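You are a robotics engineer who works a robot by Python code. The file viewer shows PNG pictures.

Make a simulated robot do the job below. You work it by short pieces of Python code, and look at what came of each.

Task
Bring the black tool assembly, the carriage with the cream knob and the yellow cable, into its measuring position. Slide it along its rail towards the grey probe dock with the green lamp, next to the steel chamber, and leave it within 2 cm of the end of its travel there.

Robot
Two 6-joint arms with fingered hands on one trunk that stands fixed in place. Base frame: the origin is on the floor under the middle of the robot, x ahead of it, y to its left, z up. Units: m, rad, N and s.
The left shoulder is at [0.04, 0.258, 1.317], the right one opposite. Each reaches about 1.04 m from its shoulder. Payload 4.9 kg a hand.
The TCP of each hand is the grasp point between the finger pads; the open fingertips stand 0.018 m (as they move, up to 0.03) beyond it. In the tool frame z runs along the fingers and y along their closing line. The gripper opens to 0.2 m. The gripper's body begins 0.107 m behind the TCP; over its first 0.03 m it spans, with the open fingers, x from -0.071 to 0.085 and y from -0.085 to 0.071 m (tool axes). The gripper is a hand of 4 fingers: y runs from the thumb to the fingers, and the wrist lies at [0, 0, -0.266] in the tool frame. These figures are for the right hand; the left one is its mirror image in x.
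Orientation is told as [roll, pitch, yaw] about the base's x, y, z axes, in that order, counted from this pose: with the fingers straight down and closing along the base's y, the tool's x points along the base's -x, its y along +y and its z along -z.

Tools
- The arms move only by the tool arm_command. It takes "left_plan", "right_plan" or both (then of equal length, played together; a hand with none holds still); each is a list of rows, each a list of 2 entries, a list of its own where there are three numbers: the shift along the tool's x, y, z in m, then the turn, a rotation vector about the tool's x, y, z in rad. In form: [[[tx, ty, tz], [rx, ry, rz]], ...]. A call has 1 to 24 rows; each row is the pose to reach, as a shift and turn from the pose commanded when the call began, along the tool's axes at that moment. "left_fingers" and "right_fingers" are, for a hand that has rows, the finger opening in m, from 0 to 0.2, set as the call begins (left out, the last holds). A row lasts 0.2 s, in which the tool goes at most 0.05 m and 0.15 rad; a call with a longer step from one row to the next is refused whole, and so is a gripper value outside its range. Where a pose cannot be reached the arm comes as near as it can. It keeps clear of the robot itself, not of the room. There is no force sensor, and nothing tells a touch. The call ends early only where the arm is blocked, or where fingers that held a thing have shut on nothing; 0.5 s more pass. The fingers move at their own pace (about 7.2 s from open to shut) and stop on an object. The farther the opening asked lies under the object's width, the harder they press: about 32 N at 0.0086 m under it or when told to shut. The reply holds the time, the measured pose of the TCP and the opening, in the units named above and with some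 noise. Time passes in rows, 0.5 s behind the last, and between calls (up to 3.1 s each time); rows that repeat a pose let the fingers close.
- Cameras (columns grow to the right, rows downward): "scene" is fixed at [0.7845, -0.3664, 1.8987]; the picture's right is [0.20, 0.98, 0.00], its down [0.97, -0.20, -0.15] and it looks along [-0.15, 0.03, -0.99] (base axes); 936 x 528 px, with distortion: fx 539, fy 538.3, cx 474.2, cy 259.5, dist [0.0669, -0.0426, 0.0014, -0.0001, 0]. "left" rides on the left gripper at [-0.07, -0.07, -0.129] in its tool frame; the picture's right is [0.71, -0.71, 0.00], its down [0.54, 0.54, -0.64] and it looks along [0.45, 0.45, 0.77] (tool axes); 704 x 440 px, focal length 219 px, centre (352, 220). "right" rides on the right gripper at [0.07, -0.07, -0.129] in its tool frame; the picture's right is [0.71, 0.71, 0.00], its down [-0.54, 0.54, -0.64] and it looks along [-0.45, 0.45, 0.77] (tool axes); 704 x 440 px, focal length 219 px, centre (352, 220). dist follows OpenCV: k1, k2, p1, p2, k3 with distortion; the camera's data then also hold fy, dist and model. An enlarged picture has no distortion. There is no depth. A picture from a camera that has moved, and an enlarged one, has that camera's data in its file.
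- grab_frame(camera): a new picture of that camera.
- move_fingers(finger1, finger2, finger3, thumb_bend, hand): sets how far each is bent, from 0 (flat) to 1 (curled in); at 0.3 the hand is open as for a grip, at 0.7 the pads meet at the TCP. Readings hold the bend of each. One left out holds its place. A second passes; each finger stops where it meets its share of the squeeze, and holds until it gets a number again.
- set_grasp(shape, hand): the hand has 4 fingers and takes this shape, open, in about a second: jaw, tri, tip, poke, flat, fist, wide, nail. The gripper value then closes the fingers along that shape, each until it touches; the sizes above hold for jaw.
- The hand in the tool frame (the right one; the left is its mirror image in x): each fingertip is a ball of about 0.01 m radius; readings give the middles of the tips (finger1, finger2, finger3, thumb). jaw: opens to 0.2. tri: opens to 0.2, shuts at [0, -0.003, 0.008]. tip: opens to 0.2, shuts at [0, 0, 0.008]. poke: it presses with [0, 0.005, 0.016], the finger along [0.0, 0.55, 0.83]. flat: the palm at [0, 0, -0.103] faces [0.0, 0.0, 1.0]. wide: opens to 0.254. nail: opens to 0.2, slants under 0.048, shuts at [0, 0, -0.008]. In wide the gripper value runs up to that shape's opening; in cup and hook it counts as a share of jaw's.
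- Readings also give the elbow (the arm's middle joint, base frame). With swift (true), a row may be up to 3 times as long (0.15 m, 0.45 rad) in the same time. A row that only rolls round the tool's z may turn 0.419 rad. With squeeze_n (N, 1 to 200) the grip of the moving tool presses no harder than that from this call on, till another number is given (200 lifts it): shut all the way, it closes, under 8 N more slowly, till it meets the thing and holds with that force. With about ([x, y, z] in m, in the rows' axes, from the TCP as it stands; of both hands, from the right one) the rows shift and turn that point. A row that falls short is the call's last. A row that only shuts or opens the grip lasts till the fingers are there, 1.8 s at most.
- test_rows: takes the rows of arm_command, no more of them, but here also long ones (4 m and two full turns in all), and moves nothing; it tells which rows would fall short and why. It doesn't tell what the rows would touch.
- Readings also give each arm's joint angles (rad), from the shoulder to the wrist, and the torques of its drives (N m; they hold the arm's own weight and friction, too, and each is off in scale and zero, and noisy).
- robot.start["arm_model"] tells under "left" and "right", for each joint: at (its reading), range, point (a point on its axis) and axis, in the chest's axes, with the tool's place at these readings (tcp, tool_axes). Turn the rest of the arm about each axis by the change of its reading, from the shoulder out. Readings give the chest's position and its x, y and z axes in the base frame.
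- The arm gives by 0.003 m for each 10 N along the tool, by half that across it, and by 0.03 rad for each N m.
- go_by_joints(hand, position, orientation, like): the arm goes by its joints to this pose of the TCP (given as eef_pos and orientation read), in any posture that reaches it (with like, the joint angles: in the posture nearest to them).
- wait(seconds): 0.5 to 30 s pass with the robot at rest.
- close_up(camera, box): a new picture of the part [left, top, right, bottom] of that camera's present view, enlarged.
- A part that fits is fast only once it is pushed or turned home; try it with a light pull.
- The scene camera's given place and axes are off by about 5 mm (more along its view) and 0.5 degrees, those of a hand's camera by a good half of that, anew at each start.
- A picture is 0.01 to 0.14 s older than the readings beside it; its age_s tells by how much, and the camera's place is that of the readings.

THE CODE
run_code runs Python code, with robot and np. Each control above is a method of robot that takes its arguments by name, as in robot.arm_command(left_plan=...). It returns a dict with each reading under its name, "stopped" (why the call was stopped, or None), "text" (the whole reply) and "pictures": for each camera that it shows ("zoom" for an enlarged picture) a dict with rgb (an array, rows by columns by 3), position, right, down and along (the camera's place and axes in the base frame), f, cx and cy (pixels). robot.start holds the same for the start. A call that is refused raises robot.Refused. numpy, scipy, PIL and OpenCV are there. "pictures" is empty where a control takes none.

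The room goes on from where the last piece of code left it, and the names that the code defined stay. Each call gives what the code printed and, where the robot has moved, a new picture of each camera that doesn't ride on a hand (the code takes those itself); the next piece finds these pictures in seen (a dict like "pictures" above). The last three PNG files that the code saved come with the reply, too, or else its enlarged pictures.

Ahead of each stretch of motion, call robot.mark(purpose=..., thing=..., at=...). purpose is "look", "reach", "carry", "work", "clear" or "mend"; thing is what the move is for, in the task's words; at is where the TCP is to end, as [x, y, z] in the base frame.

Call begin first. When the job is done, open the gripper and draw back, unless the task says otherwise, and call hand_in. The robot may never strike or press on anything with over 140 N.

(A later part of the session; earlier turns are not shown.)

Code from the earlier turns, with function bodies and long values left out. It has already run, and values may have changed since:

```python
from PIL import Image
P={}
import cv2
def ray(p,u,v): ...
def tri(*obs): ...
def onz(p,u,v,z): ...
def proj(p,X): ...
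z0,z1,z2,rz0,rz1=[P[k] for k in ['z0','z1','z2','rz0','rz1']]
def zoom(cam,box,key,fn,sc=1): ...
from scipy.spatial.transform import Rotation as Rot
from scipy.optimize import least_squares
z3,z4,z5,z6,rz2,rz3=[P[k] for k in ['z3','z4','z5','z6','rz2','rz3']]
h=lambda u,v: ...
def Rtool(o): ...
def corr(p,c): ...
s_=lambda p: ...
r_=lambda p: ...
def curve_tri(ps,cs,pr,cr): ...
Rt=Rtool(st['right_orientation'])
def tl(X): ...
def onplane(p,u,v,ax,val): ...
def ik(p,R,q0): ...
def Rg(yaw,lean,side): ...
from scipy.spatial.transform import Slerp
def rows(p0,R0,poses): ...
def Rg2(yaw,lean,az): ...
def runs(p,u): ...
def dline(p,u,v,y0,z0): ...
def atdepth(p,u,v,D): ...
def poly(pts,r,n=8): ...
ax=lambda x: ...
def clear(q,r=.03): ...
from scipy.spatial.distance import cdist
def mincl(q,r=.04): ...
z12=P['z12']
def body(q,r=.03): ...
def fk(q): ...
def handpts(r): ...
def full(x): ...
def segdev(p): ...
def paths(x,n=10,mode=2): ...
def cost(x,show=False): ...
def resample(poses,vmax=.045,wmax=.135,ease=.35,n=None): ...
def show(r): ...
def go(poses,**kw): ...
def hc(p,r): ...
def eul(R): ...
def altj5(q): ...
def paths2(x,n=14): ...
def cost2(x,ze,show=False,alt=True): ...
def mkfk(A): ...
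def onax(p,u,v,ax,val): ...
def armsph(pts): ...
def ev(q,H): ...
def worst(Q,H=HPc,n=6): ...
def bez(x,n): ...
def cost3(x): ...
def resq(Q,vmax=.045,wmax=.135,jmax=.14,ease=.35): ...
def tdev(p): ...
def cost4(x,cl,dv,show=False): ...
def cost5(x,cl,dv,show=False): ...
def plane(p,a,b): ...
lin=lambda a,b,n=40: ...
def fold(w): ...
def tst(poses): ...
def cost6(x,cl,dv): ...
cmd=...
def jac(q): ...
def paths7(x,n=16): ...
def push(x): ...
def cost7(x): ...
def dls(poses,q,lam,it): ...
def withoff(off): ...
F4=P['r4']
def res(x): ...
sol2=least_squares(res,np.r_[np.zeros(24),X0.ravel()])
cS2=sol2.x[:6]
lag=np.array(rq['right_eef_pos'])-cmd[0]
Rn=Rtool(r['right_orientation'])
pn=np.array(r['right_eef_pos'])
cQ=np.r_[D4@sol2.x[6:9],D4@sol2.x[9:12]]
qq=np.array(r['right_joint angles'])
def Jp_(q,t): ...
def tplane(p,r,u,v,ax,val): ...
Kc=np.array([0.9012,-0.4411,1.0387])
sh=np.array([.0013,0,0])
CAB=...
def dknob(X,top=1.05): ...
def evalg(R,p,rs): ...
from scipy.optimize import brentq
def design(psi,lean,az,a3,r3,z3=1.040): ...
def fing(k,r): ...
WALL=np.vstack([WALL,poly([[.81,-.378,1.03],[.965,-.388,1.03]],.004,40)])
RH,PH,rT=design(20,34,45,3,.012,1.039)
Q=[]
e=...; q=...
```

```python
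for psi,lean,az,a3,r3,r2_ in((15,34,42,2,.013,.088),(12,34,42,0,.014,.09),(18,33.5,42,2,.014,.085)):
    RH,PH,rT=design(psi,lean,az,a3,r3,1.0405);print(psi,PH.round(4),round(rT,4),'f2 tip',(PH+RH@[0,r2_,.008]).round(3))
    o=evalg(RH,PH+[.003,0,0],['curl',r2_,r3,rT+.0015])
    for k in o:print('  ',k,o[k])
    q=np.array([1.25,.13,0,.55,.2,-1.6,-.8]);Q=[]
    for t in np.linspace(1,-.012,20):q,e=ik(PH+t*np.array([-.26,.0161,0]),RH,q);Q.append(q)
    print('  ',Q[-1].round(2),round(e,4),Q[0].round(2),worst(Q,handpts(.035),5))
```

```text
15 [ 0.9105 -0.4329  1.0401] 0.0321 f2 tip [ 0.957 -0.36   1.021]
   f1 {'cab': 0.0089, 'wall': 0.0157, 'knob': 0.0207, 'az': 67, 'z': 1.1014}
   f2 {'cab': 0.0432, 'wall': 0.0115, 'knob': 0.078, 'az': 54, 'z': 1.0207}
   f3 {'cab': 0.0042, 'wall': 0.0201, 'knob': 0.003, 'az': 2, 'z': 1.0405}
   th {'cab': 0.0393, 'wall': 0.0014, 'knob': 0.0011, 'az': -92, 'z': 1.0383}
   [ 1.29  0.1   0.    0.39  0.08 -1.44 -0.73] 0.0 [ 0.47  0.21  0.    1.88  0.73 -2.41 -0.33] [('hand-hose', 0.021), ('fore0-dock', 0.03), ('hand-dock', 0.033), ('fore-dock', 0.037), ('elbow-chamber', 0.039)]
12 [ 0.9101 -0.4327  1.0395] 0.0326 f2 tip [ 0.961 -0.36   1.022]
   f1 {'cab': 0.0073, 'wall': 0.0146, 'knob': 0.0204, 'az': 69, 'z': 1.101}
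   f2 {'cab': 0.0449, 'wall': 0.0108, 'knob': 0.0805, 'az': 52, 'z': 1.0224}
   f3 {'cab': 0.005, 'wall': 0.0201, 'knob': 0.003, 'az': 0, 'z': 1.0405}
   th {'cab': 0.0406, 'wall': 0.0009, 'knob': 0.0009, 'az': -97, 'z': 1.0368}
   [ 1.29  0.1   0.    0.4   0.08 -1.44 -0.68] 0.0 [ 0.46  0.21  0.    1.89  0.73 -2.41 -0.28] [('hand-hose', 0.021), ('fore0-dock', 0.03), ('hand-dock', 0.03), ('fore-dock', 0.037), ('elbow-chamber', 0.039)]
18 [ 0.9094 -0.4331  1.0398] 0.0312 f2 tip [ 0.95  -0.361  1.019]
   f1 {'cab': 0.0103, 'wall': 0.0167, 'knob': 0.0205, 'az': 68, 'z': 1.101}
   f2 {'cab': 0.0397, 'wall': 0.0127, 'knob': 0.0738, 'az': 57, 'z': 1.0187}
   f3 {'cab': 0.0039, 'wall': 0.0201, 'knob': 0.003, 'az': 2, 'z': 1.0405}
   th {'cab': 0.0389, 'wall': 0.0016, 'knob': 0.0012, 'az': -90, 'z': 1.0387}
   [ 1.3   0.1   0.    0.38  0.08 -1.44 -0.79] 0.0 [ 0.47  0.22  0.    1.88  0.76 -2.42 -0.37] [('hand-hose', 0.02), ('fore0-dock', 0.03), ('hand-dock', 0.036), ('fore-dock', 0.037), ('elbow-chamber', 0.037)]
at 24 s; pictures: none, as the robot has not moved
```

```python
RH,PH,rT=design(15,34,42,2,.013,1.0405);PL=PH+np.array([.003,0,0])
a,Ra=cmd[0].copy(),cmd[1].copy();b=PL+[0,0,.046]-lag;sl=Slerp([0,1],Rot.from_matrix([Ra,RH]))
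ps=[(a+(b-a)*np.array([u,u,t]),sl(u).as_matrix()) for t,u in((.3,.05),(.62,.35),(.88,.75),(1,1))]
tx=tst(ps);print(tx)
if 'every row' in tx:
    robot.mark(purpose='mend',thing='grip on the cream knob, clear of the yellow cable',at=[float(v) for v in b])
    r=go(ps)
    r=robot.move_fingers(hand='right',finger2=0.388,finger3=0.688,thumb_bend=0.606);show(r)
    p=robot.grab_frame(camera='right')['pictures']['right'];P['r6']=p;Image.fromarray(p['rgb']).resize((1408,880),Image.LANCZOS).save('a.png')
    zoom('right',[272,120,432,220],'rz10','b.png',2);r6=r
```

```text
every row is in reach
t 25.0 stopped None
   eef_pos [0.9131, -0.4321, 1.0849]
   orientation [-0.179, -0.569, -0.415]
   finger_gap 0.0612
   bend [1.0, 0.63, 0.63, 0.63]
   fingertips [[-0.0263, 0.0005, -0.0569], [0.0006, 0.0284, 0.0083], [-0.028, 0.001, 0.0079], [-0.0007, -0.0285, 0.0086]]
   joint angles [1.333, 0.099, 0.0, 0.428, 0.115, -1.529, -0.733]
   joint torques [36.0, 1.43, -1.18, 14.98, -0.86, 0.4, 0.08]
   elbow [0.4114, -0.2956, 1.259]
   lag [-0.001   0.0011 -0.0004]
t 26.3 stopped None
   eef_pos [0.9132, -0.4324, 1.0851]
   orientation [-0.175, -0.571, -0.417]
   finger_gap 0.0636
   bend [1.0, 0.45, 0.68, 0.61]
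   fingertips [[-0.0263, 0.0005, -0.0569], [-0.0004, 0.0707, 0.012], [-0.0148, 0.0003, 0.0083], [-0.0002, -0.0338, 0.008]]
   joint angles [1.332, 0.099, 0.0, 0.429, 0.113, -1.529, -0.73]
   joint torques [34.96, 1.4, -0.68, 14.43, -0.71, 0.33, 0.05]
   elbow [0.4114, -0.2956, 1.259]
at 26 s; pictures: scene, a.png, b.png
```

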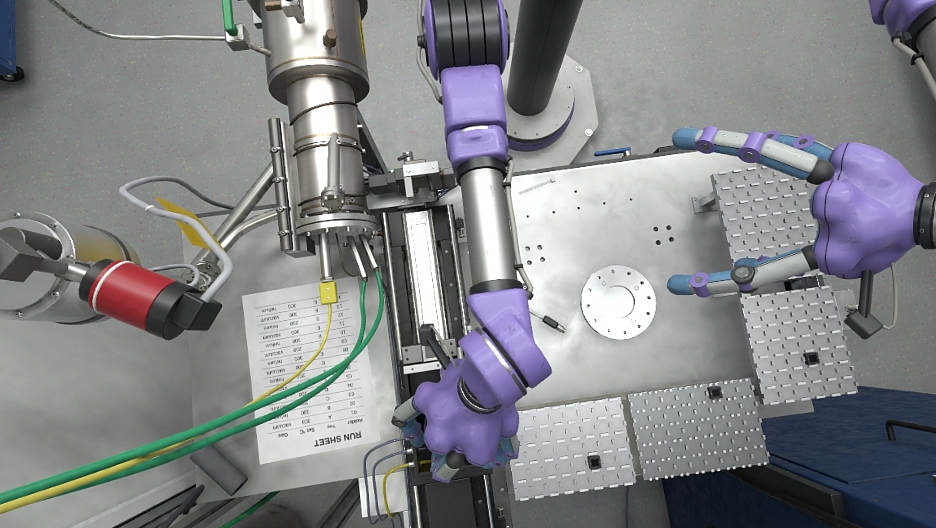

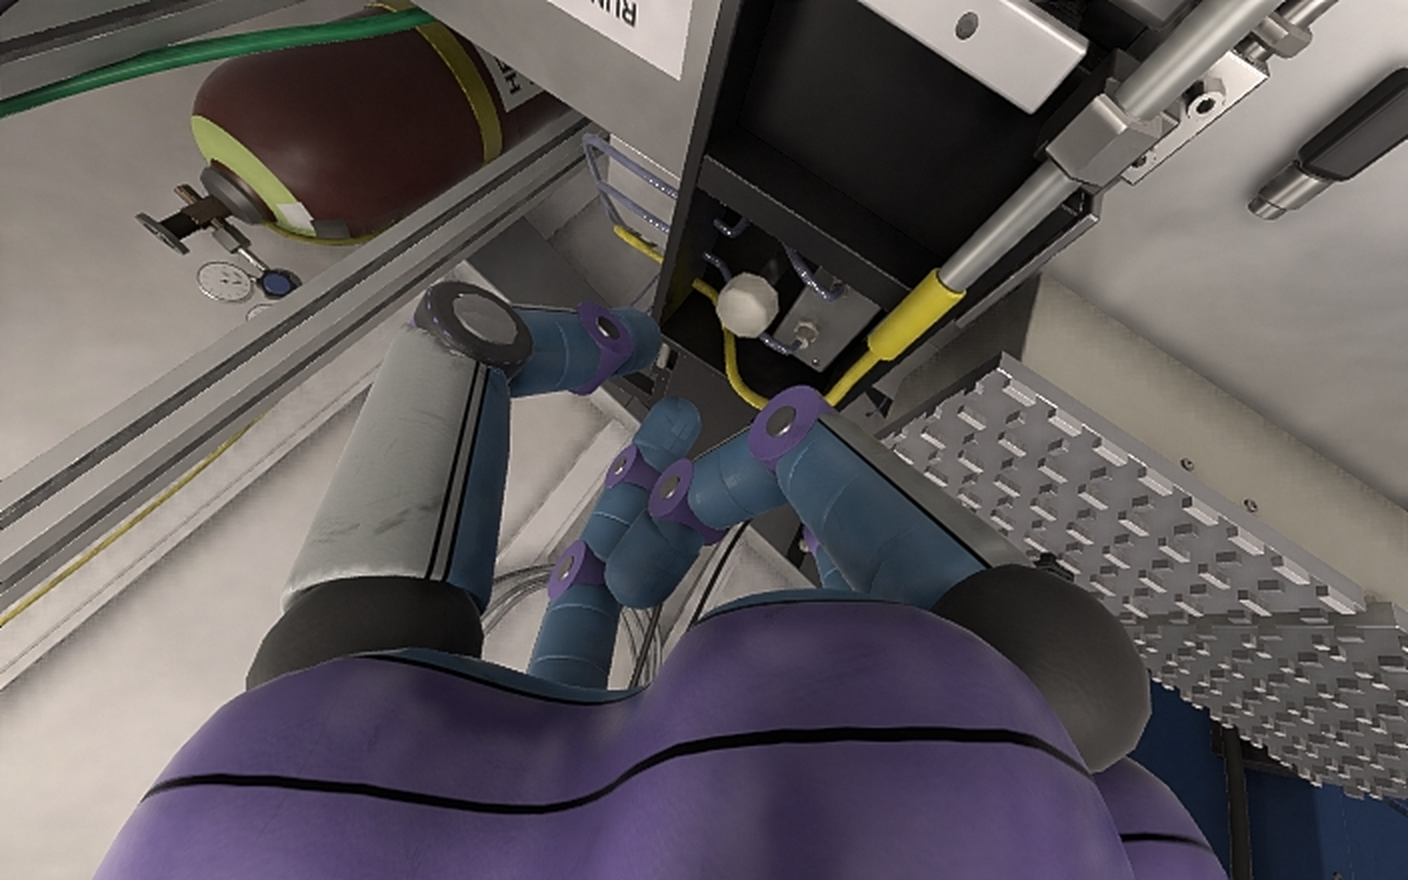

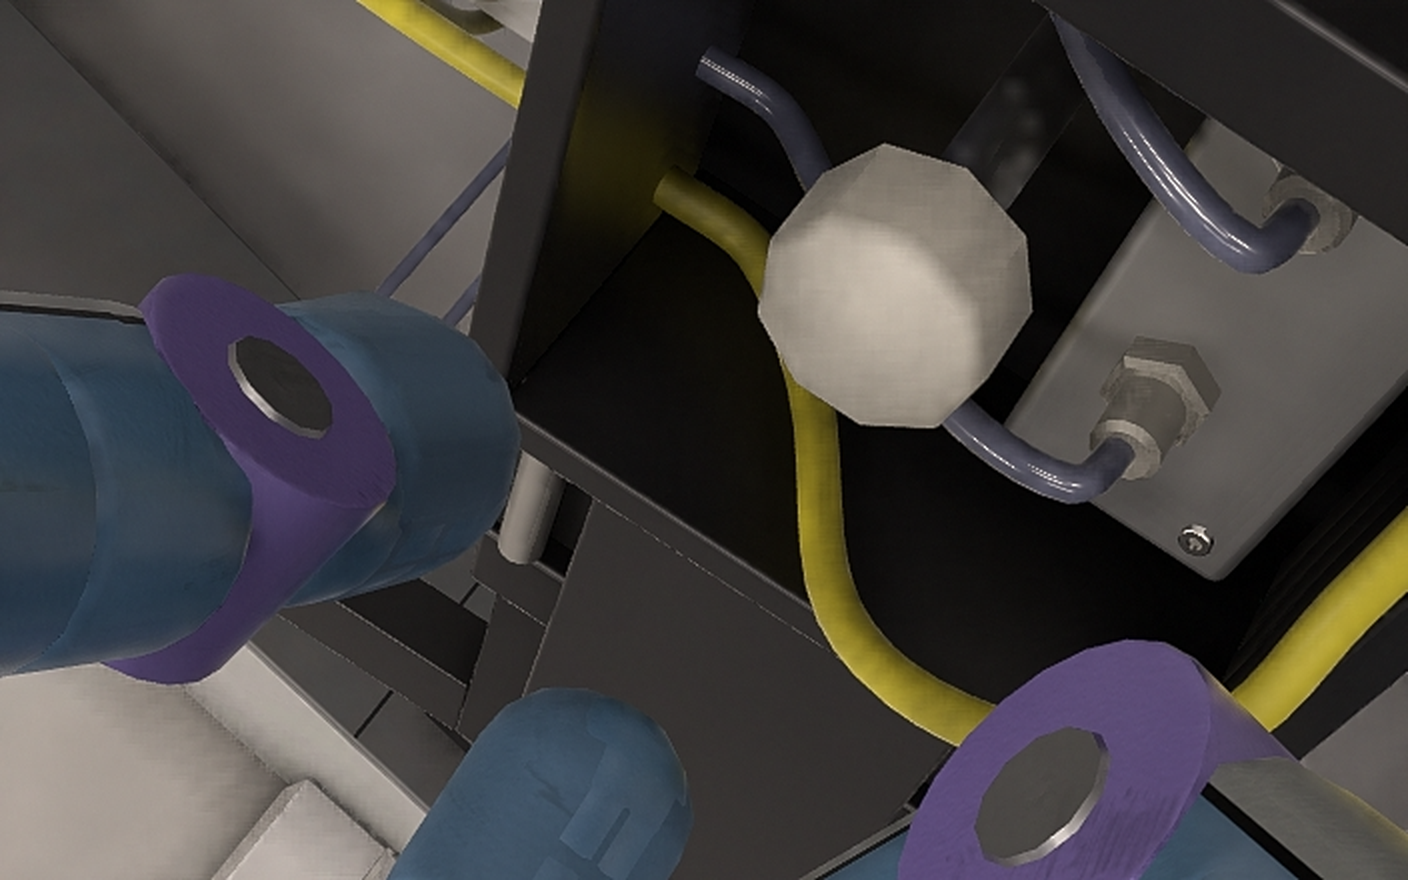

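```python
def hc2(p,r):
    D=Rtool(r['right_orientation'])@Rt.T;return corr(p,np.r_[D@sol2.x[6:9],D@sol2.x[9:12]])
Kn=onz(hc2(P['rz10'],r6),*h(896,287),1.0387);print(Kn,Kn-Kc)
if np.linalg.norm(Kn-Kc)<.003:
    lag=np.array(r6['right_eef_pos'])-cmd[0];a=cmd[0].copy();b=PL+(Kn-Kc)*.5+[-.0005,0,0]-lag
    robot.mark(purpose='reach',thing='cream knob of the carriage',at=[float(v) for v in PL])
    r=go([(a+(b-a)*t,cmd[1]) for t in(.13,.36,.62,.83,.95,1)]);r7=r
    for t in r['right_fingertips']:print((np.array(r['right_eef_pos'])+Rtool(r['right_orientation'])@t).round(4))
    p=robot.grab_frame(camera='right')['pictures']['right'];P['r7']=p;Image.fromarray(p['rgb']).resize((1408,880),Image.LANCZOS).save('a.png')
    zoom('right',[272,130,432,230],'rz11','b.png',2)
```

```text
[ 0.9057 -0.4402  1.0387] [0.0045 0.0009 0.    ]
at 26 s; pictures: none, as the robot has not moved
```

```python
z15=zoom('scene',[370,395,526,483],'z15','a.png');z16=zoom('scene',[360,315,516,403],'z16','b.png')
def match(a,b,box):
    x0,y0,x1,y1=box;m=cv2.matchTemplate(b['rgb'],a['rgb'][y0:y1,x0:x1],cv2.TM_CCOEFF_NORMED);_,s,_,l=cv2.minMaxLoc(m);return s,l[0]-x0,l[1]-y0
s,du,dv=match(z4,z16,(245,175,330,280));print(s,du,dv,onz(corr(z16,cS2),277+du,201+dv,1.028)-onz(corr(z4,cS2),277,201,1.028))
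print(onz(hc2(P['r6'],r6),*h(707,155),1.0329),onz(hc2(P['r6'],r6),*h(967,25),1.0383))
```

```text
0.9696018695831299 1 10 [ 0.0026 -0.0003  0.    ]
[ 0.8634 -0.4731  1.0329] [ 0.8085 -0.4211  1.0383]
at 26 s; pictures: a.png, b.png
```

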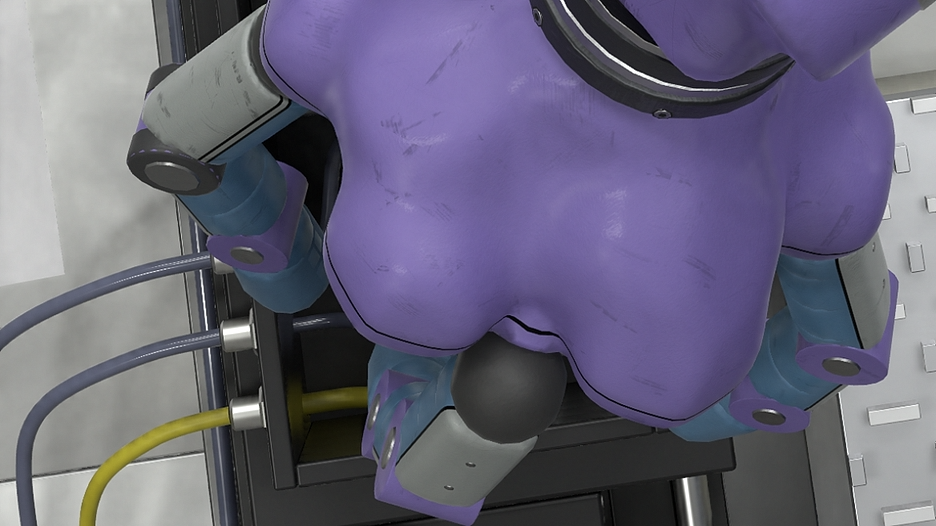

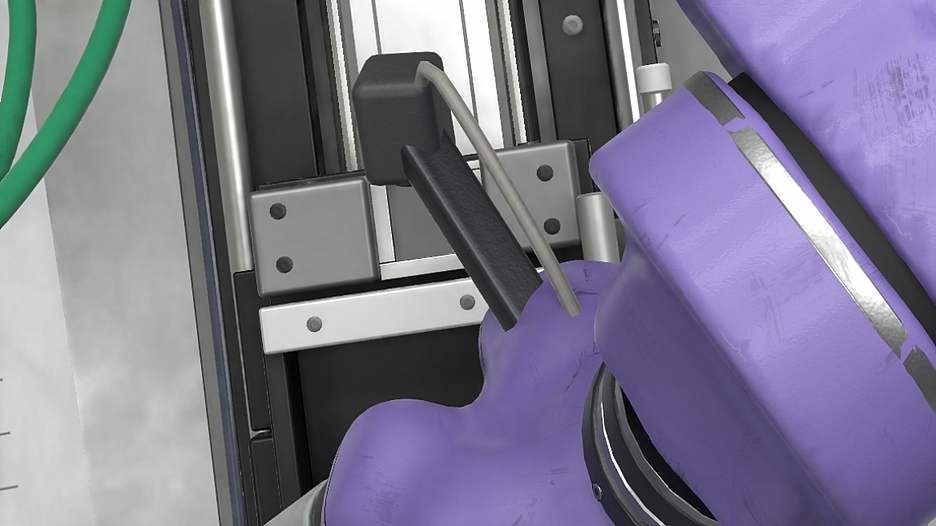

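```python
RH=Rg2(15,34.6,42);PL2=PL+[.0018,.0005,0]
q,e=ik(PL2,RH,np.array(r6['right_joint angles']));print(q.round(2),e)
lag=np.array(r6['right_eef_pos'])-cmd[0];a,Ra=cmd[0].copy(),cmd[1].copy();b=PL2-lag;sl=Slerp([0,1],Rot.from_matrix([Ra,RH]))
ps=[(a+(b-a)*np.array([min(1,2*t),min(1,2*t),t]),sl(min(1,2*t)).as_matrix()) for t in(.13,.36,.62,.83,.95,1)]
tx=tst(ps);print(tx)
if 'every row' in tx and q[3]>.33:
    robot.mark(purpose='reach',thing='cream knob of the carriage',at=[float(v) for v in PL2])
    r=go(ps);r7=r
    for t in r['right_fingertips']:print((np.array(r['right_eef_pos'])+Rtool(r['right_orientation'])@t).round(4))
    p=robot.grab_frame(camera='right')['pictures']['right'];P['r7']=p;Image.fromarray(p['rgb']).resize((1408,880),Image.LANCZOS).save('a.png')
    zoom('right',[272,130,432,230],'rz11','b.png',2)
```

```text
[ 1.29  0.1   0.    0.4   0.06 -1.43 -0.73] 8.132001242623045e-09
every row is in reach
t 28.0 stopped None
   eef_pos [0.916, -0.4327, 1.0398]
   orientation [-0.174, -0.577, -0.416]
   finger_gap 0.0641
   bend [1.0, 0.38, 0.68, 0.6]
   fingertips [[-0.0263, 0.0005, -0.0569], [-0.0006, 0.0888, 0.0092], [-0.0148, 0.0003, 0.0083], [-0.0008, -0.0346, 0.008]]
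   joint angles [1.3, 0.099, 0.0, 0.375, 0.063, -1.419, -0.737]
   joint torques [35.3, 2.03, -0.86, 15.19, -0.76, 0.45, 0.08]
   elbow [0.407, -0.2937, 1.2484]
   lag [-0.0002  0.0005 -0.0005]
[ 0.9124 -0.4198  1.101 ]
[ 0.9634 -0.3597  1.0196]
[ 0.931  -0.4406  1.041 ]
[ 0.9032 -0.4658  1.0387]
at 28 s; pictures: scene, a.png, b.png
```

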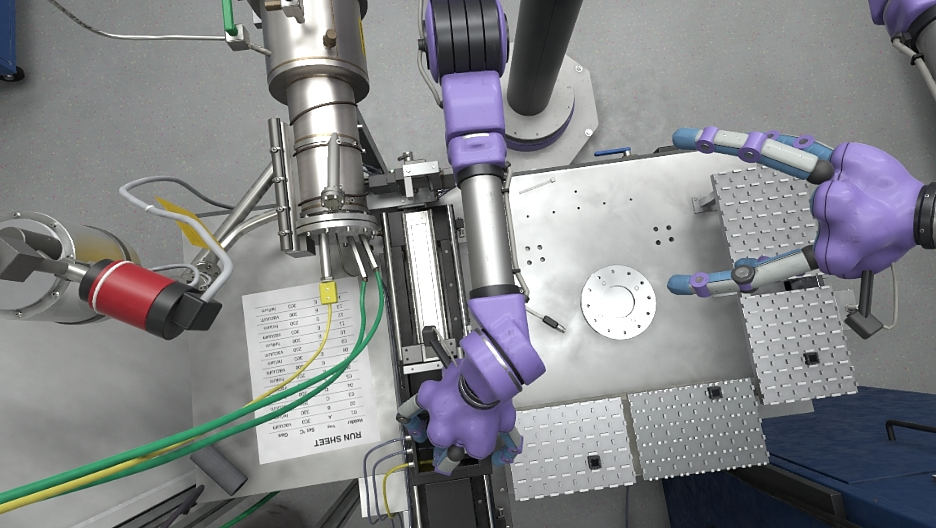

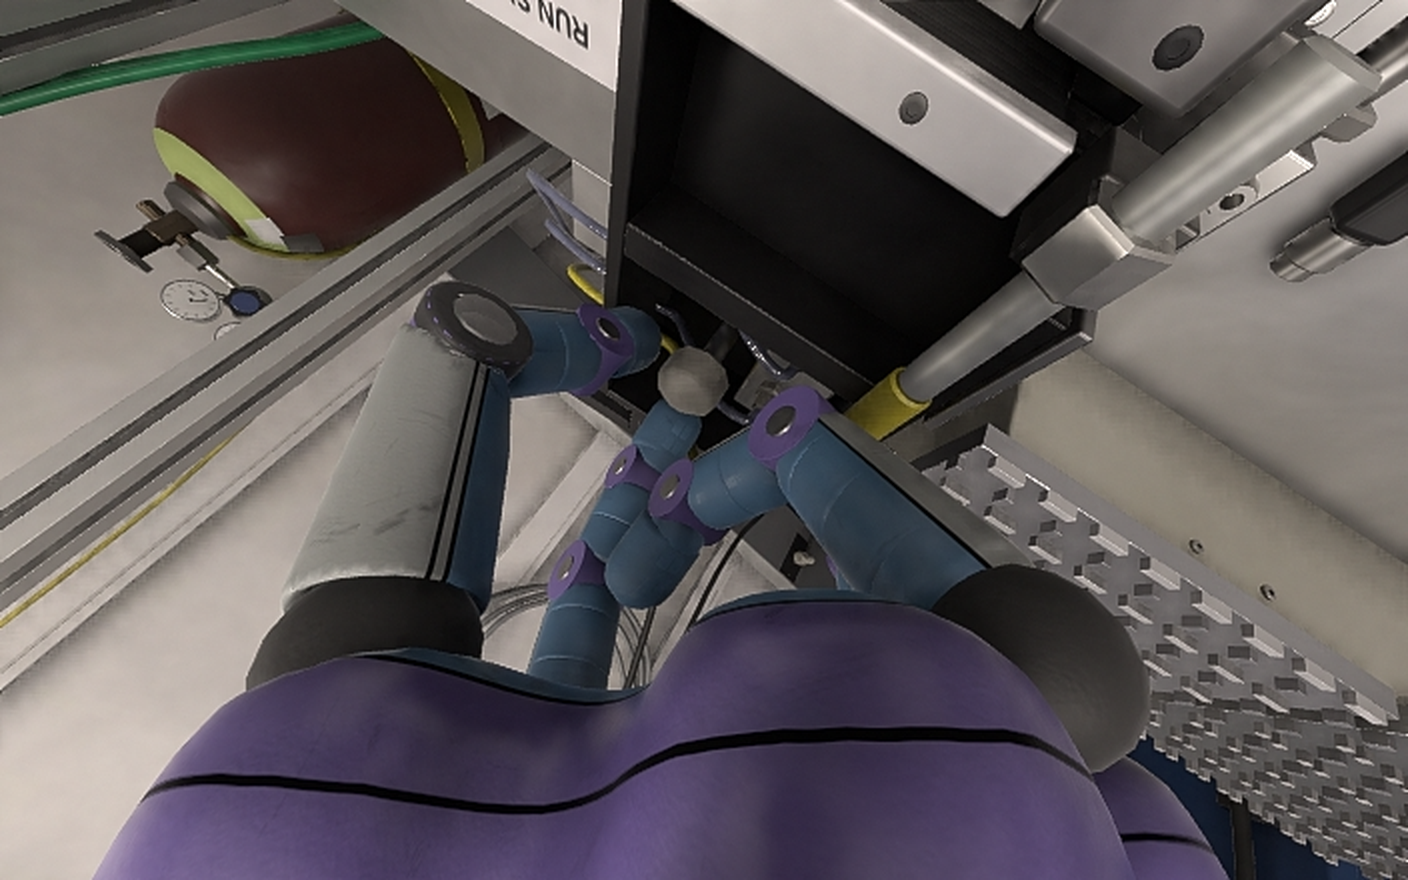

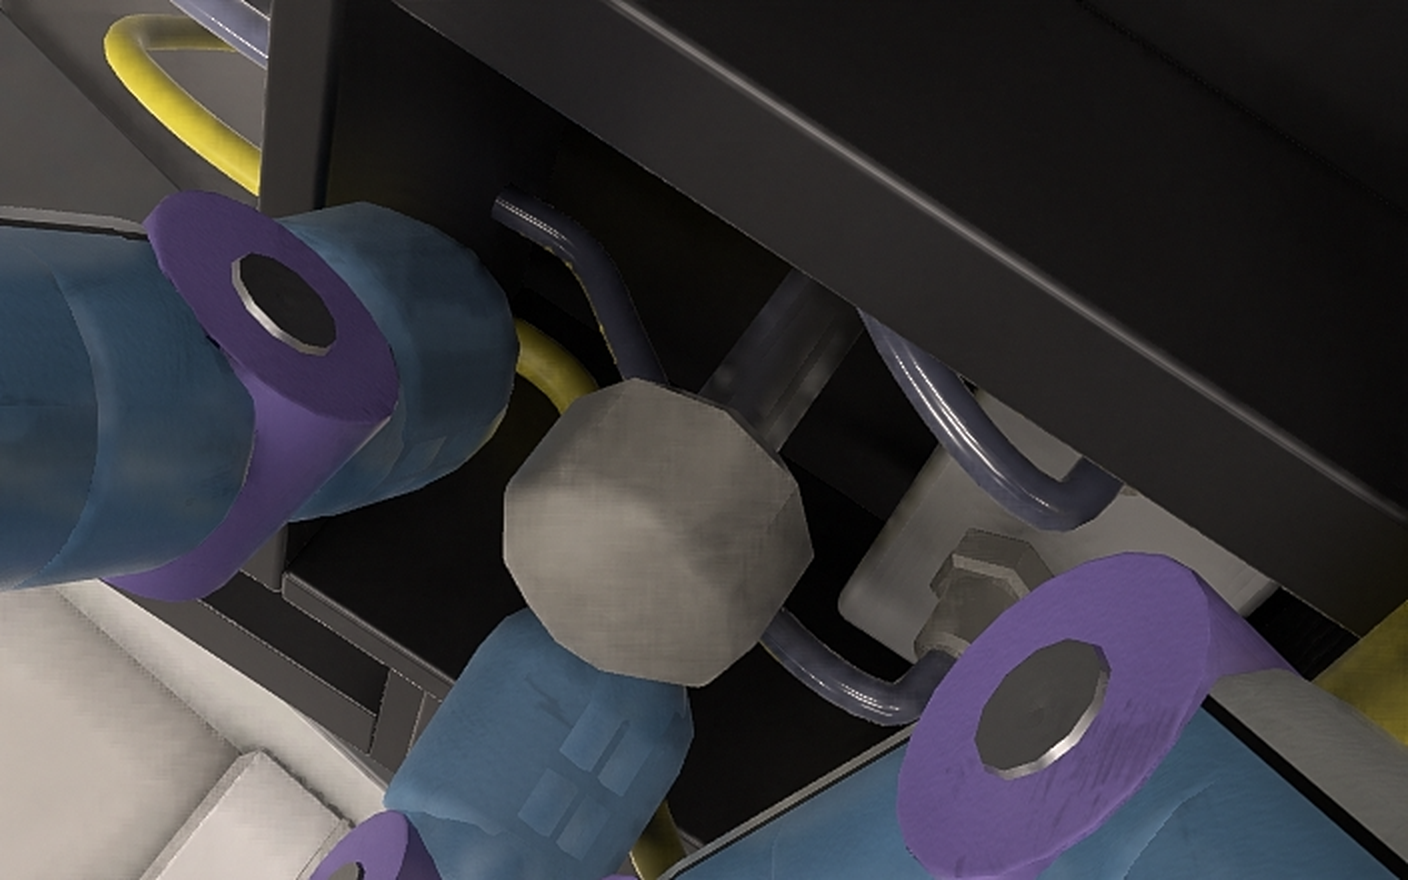

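```python
U=np.array([-np.cos(.062),np.sin(.062),0]);C0=cmd[0].copy()+[0,0,-.0005];ft0=np.array(r7['right_fingertips'])
def pull(ss):return go([(C0+U*s,cmd[1]) for s in ss])
def hole(r):
    p=robot.grab_frame(camera='right')['pictures']['right'];s,du,dv=match(P['r7'],p,(430,30,545,115))
    X=onz(hc2(p,r),456.5+du,53.5+dv,1.0383);X0=onz(hc2(P['r7'],r7),456.5,53.5,1.0383);return p,s,(X-X0)@U,(du,dv)
robot.mark(purpose='work',thing='black tool assembly, slid along its rail to the probe dock',at=[float(v) for v in PL2+U*.25])
r=pull([.003,.008,.016,.026,.035,.041,.044]);p,s,d,px=hole(r);print('carriage moved',d,s,px)
if d>.032 and np.abs(np.array(r['right_fingertips'])-ft0).max()<.005:
    w=np.array([.3,.6,.85]+[1]*9+[.85,.6,.4,.2]);r=pull(.044+np.cumsum(w)/w.sum()*(.205-.044));p,s,d,px=hole(r);print('carriage moved',d,s,px)
Image.fromarray(p['rgb']).resize((1408,880),Image.LANCZOS).save('a.png')
p=robot.grab_frame(camera='left')['pictures']['left'];Image.fromarray(p['rgb']).resize((1408,880),Image.LANCZOS).save('b.png')
```

```text
t 29.8 stopped None
   eef_pos [0.8731, -0.4296, 1.0397]
   orientation [-0.172, -0.582, -0.418]
   finger_gap 0.0641
   bend [1.0, 0.38, 0.67, 0.6]
   fingertips [[-0.0263, 0.0005, -0.0569], [-0.0006, 0.0888, 0.0092], [-0.0149, -0.0002, 0.0083], [-0.0008, -0.0346, 0.008]]
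   joint angles [1.035, 0.11, 0.0, 0.88, 0.227, -1.707, -0.693]
   joint torques [30.37, 3.75, -0.81, 12.66, -0.87, -1.1, 0.15]
   elbow [0.3757, -0.2998, 1.156]
   lag [ 0.0008  0.0008 -0.0001]
carriage moved 0.032818198367408465 0.7966998815536499 (-33, 29)
t 33.5 stopped None
   eef_pos [0.7123, -0.4192, 1.041]
   orientation [-0.172, -0.582, -0.417]
   finger_gap 0.0641
   bend [1.0, 0.38, 0.67, 0.6]
   fingertips [[-0.0263, 0.0005, -0.0569], [-0.0006, 0.0888, 0.0092], [-0.0175, -0.0001, 0.0095], [-0.0008, -0.0346, 0.008]]
   joint angles [0.592, 0.169, 0.0, 1.672, 0.569, -2.222, -0.473]
   joint torques [21.01, 5.42, -1.22, 11.72, -0.91, -1.28, 0.17]
   elbow [0.272, -0.3209, 1.031]
   lag [0.0007 0.0013 0.0012]
carriage moved 0.19126568190368415 0.7775368094444275 (-35, 31)
at 33 s; pictures: scene, a.png, b.png
```

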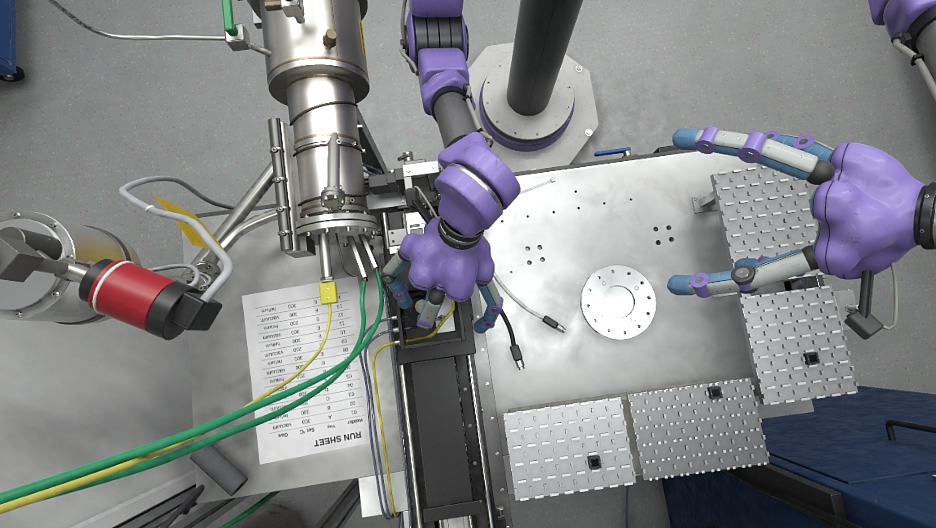

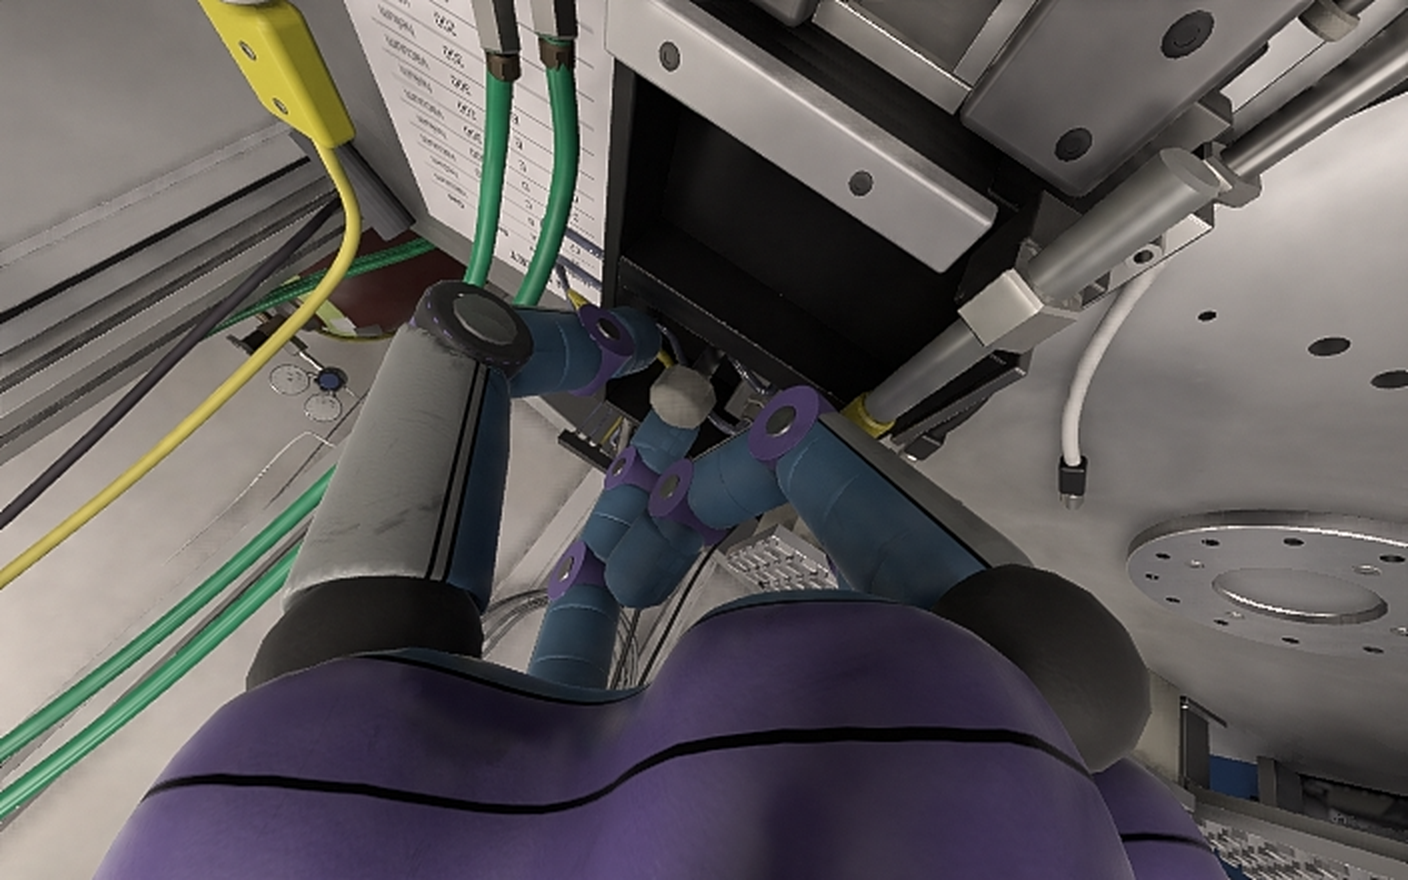

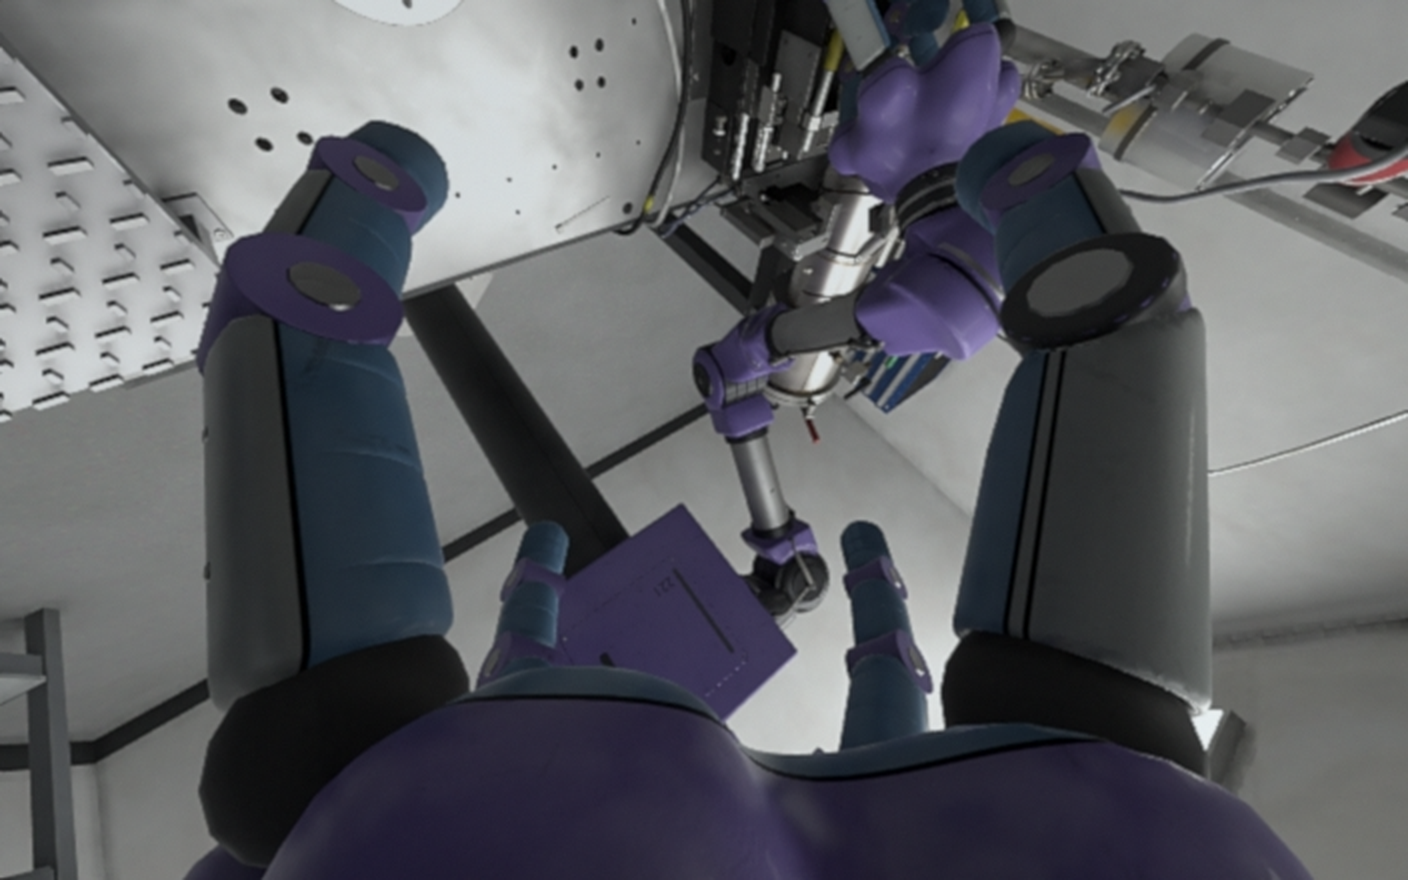

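```python
r8=r
lz4=zoom('left',[325,20,443,125],'lz4','a.png',2)
z17=zoom('scene',[360,280,516,368],'z17','b.png')
rz12=zoom('right',[272,130,432,230],'rz12','c.png',2)
s,du,dv=match(z1,z17,(215,380,330,480));print(s,du,dv,onz(corr(z17,cS2),297+du,452+dv,1.033))
for t in r['right_fingertips']:print((np.array(r['right_eef_pos'])+Rtool(r['right_orientation'])@t).round(4))
```

```text
0.812411367893219 -22 -30 [ 0.774  -0.4679  1.033 ]
[ 0.7084 -0.4063  1.1022]
[ 0.7597 -0.3463  1.0211]
[ 0.7297 -0.4288  1.0428]
[ 0.6995 -0.4523  1.0398]
at 33 s; pictures: a.png, b.png, c.png
```

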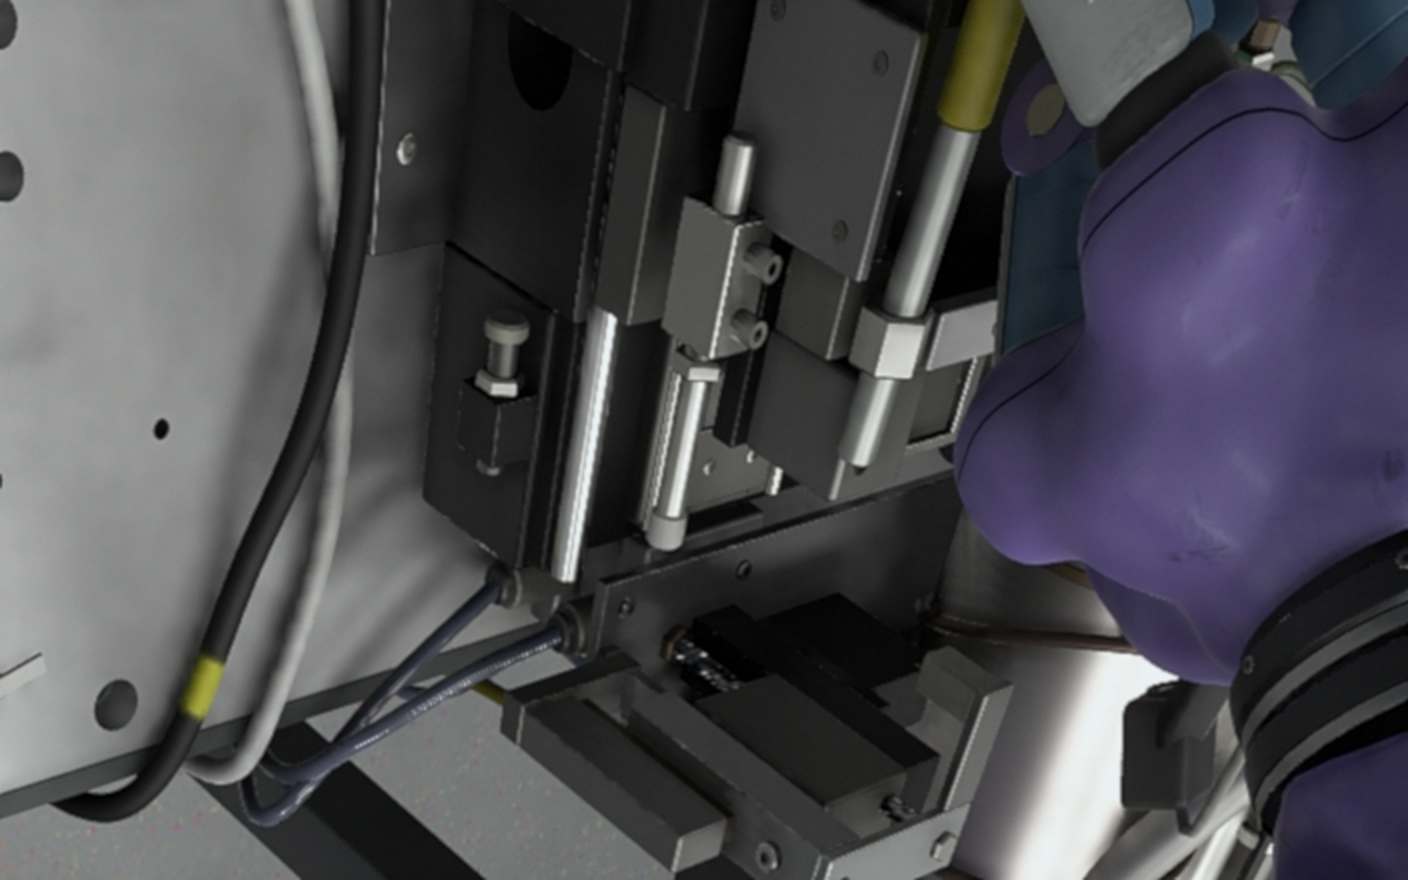

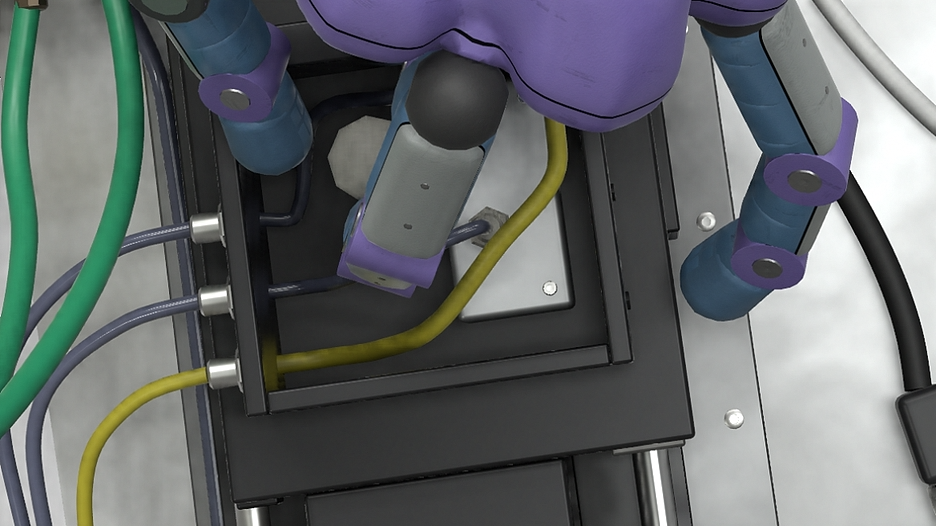

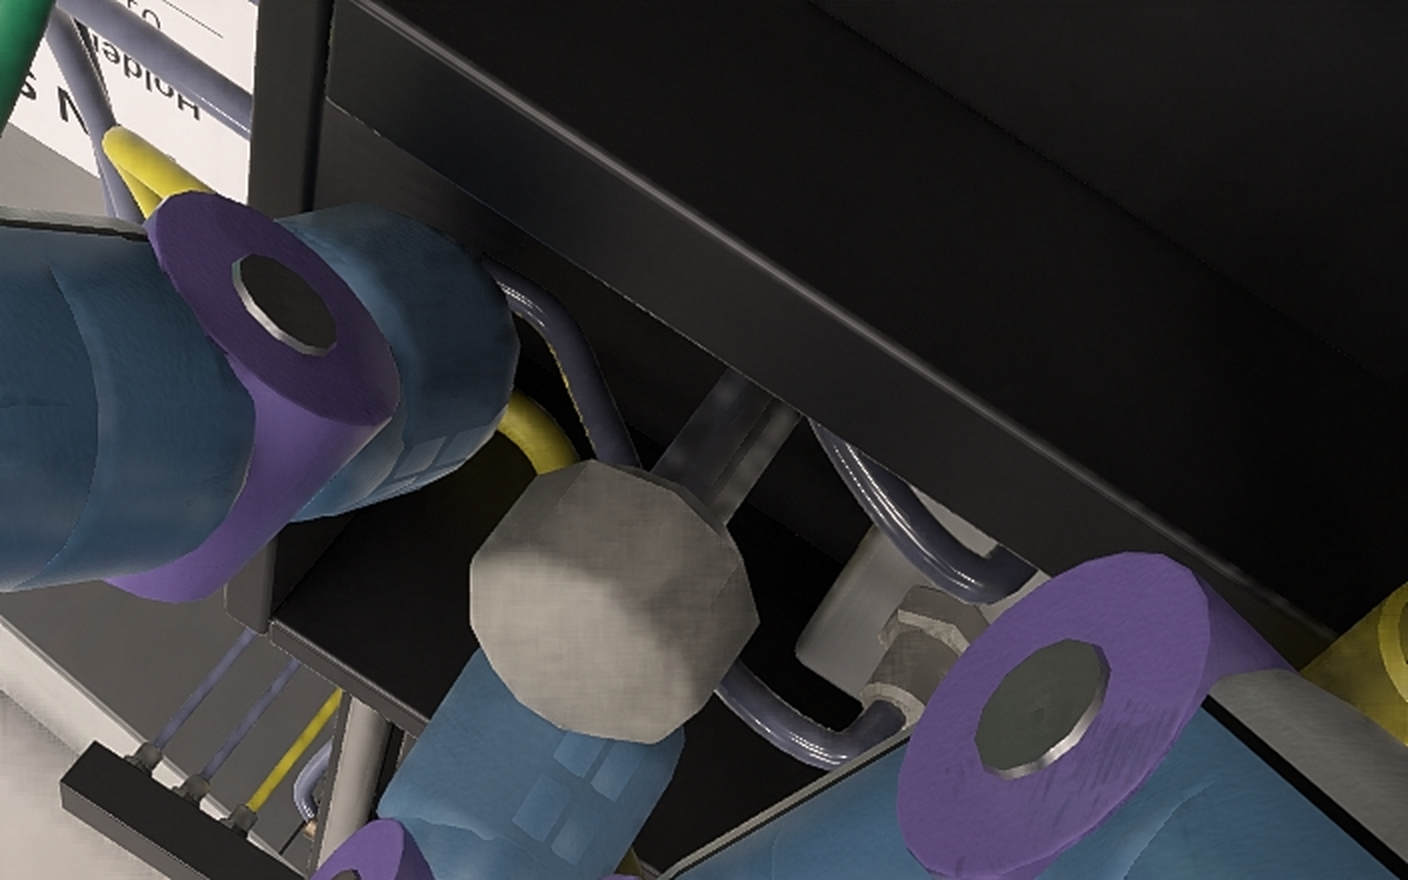

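```python
print('rear corner',onz(corr(z17,cS2),268,394,1.033),'start',onz(corr(z1,cS2),297,452,1.033))
print('knob',onz(hc2(rz12,r8),*h(614,603),1.0395),onz(corr(z17,cS2),372,157,1.04))
print('damper tip',onax(lz4,*h(665,543),1,-.351),onax(lz4,*h(665,543),2,.997))
print('plate corner',tri((corr(z12,cS2),659,306),(lz4,*h(516,705))),tri((corr(z12,cS2),507,327),(lz4,*h(640,665))))
print('probe tip',onax(lz4,*h(855,462),2,1.036),'dock post',tri((corr(z12,cS2),563,230),(lz4,*h(822,858))))
print('shoe',onax(lz4,*h(603,315),2,.96),'rod end',onax(lz4,*h(565,578),2,.96))
q=np.array(r8['right_joint angles']);Q=[]
for s in np.linspace(.205,.275,8):q,e=ik(C0+U*s,cmd[1],q);Q.append(q)
print(q.round(2),worst(Q,handpts(.035)))
```

```text
rear corner [ 0.7665 -0.4683  1.033 ] start [ 0.9539 -0.4794  1.033 ]
knob [ 0.7128 -0.4292  1.0395] [ 0.7112 -0.4293  1.04  ]
damper tip [ 0.561 -0.351  0.994] [ 0.564 -0.348  0.997]
plate corner (array([ 0.5037, -0.3367,  0.9568]), [0.0013, 0.0013]) (array([ 0.5021, -0.3828,  0.9597]), [0.001, 0.001])
probe tip [ 0.595 -0.369  1.036] dock post (array([ 0.5086, -0.3604,  1.0635]), [0.002, 0.002])
shoe [ 0.602 -0.351  0.96 ] rod end [ 0.538 -0.348  0.96 ]
[ 0.44  0.21  0.    1.92  0.73 -2.41 -0.33] [('hand-hose', 0.021), ('hand-dock', 0.031), ('elbow-chamber', 0.035), ('hand-chamber', 0.039), ('fore-dock', 0.045), ('upper-chamber', 0.049)]
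at 33 s; pictures: none, as the robot has not moved
```

```python
C0=C0+[0,-.0005,-.0018]
def carr():
    z=robot.close_up(camera='scene',box=[360,260,516,348])['pictures']['zoom'];s,du,dv=match(z17,z,(285,395,690,500))
    return onz(corr(z,cS2),692+du,437+dv,.975)@U,s,z
x_ref=onz(corr(z17,cS2),692,437,.975)@U;x0,s_0,_=carr();print(x0-x_ref,s_0)
robot.mark(purpose='work',thing='black tool assembly, slid to the end of its travel at the probe dock',at=[float(v) for v in C0+U*.26])
s_now=.205;ss=.205+np.array([.004,.011,.019,.027,.034,.039,.042])
for k in range(5):
    r=pull(ss);x1,sc,z=carr();print('step',ss[-1]-s_now,'carriage',x1-x0,sc,'total',x1-x_ref)
    slip=(ss[-1]-s_now)-(x1-x0);s_now=ss[-1];x0=x1
    if slip>.003 or r['stopped'] or r['right_fingertips'][2][0]<-.0215:break
    ss=s_now+np.array([.004,.008])
r9=r
Image.fromarray(z['rgb']).save('b.png');P['zend']=z
zoom('left',[325,20,443,125],'lz5','a.png',2)
p=robot.grab_frame(camera='right')['pictures']['right'];Image.fromarray(p['rgb']).resize((1408,880),Image.LANCZOS).save('c.png')
```

```text
0.02379645384208806 0.5091925263404846
t 35.2 stopped None
   eef_pos [0.6703, -0.4182, 1.0401]
   orientation [-0.174, -0.583, -0.416]
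   finger_gap 0.0641
   bend [1.0, 0.38, 0.67, 0.6]
   fingertips [[-0.0263, 0.0005, -0.0569], [-0.0006, 0.0888, 0.0092], [-0.0158, 0.0008, 0.0085], [-0.0008, -0.0346, 0.008]]
   joint angles [0.499, 0.195, 0.0, 1.826, 0.663, -2.33, -0.394]
   joint torques [17.73, 5.81, -1.07, 10.57, -0.96, -1.44, 0.2]
   elbow [0.2438, -0.3299, 1.0112]
   lag [0.0006 0.0002 0.0021]
step 0.04200000000000001 carriage 0.019388027263359864 0.9460508227348328 total 0.043184481105447925
at 35 s; pictures: scene, b.png, a.png, c.png
```

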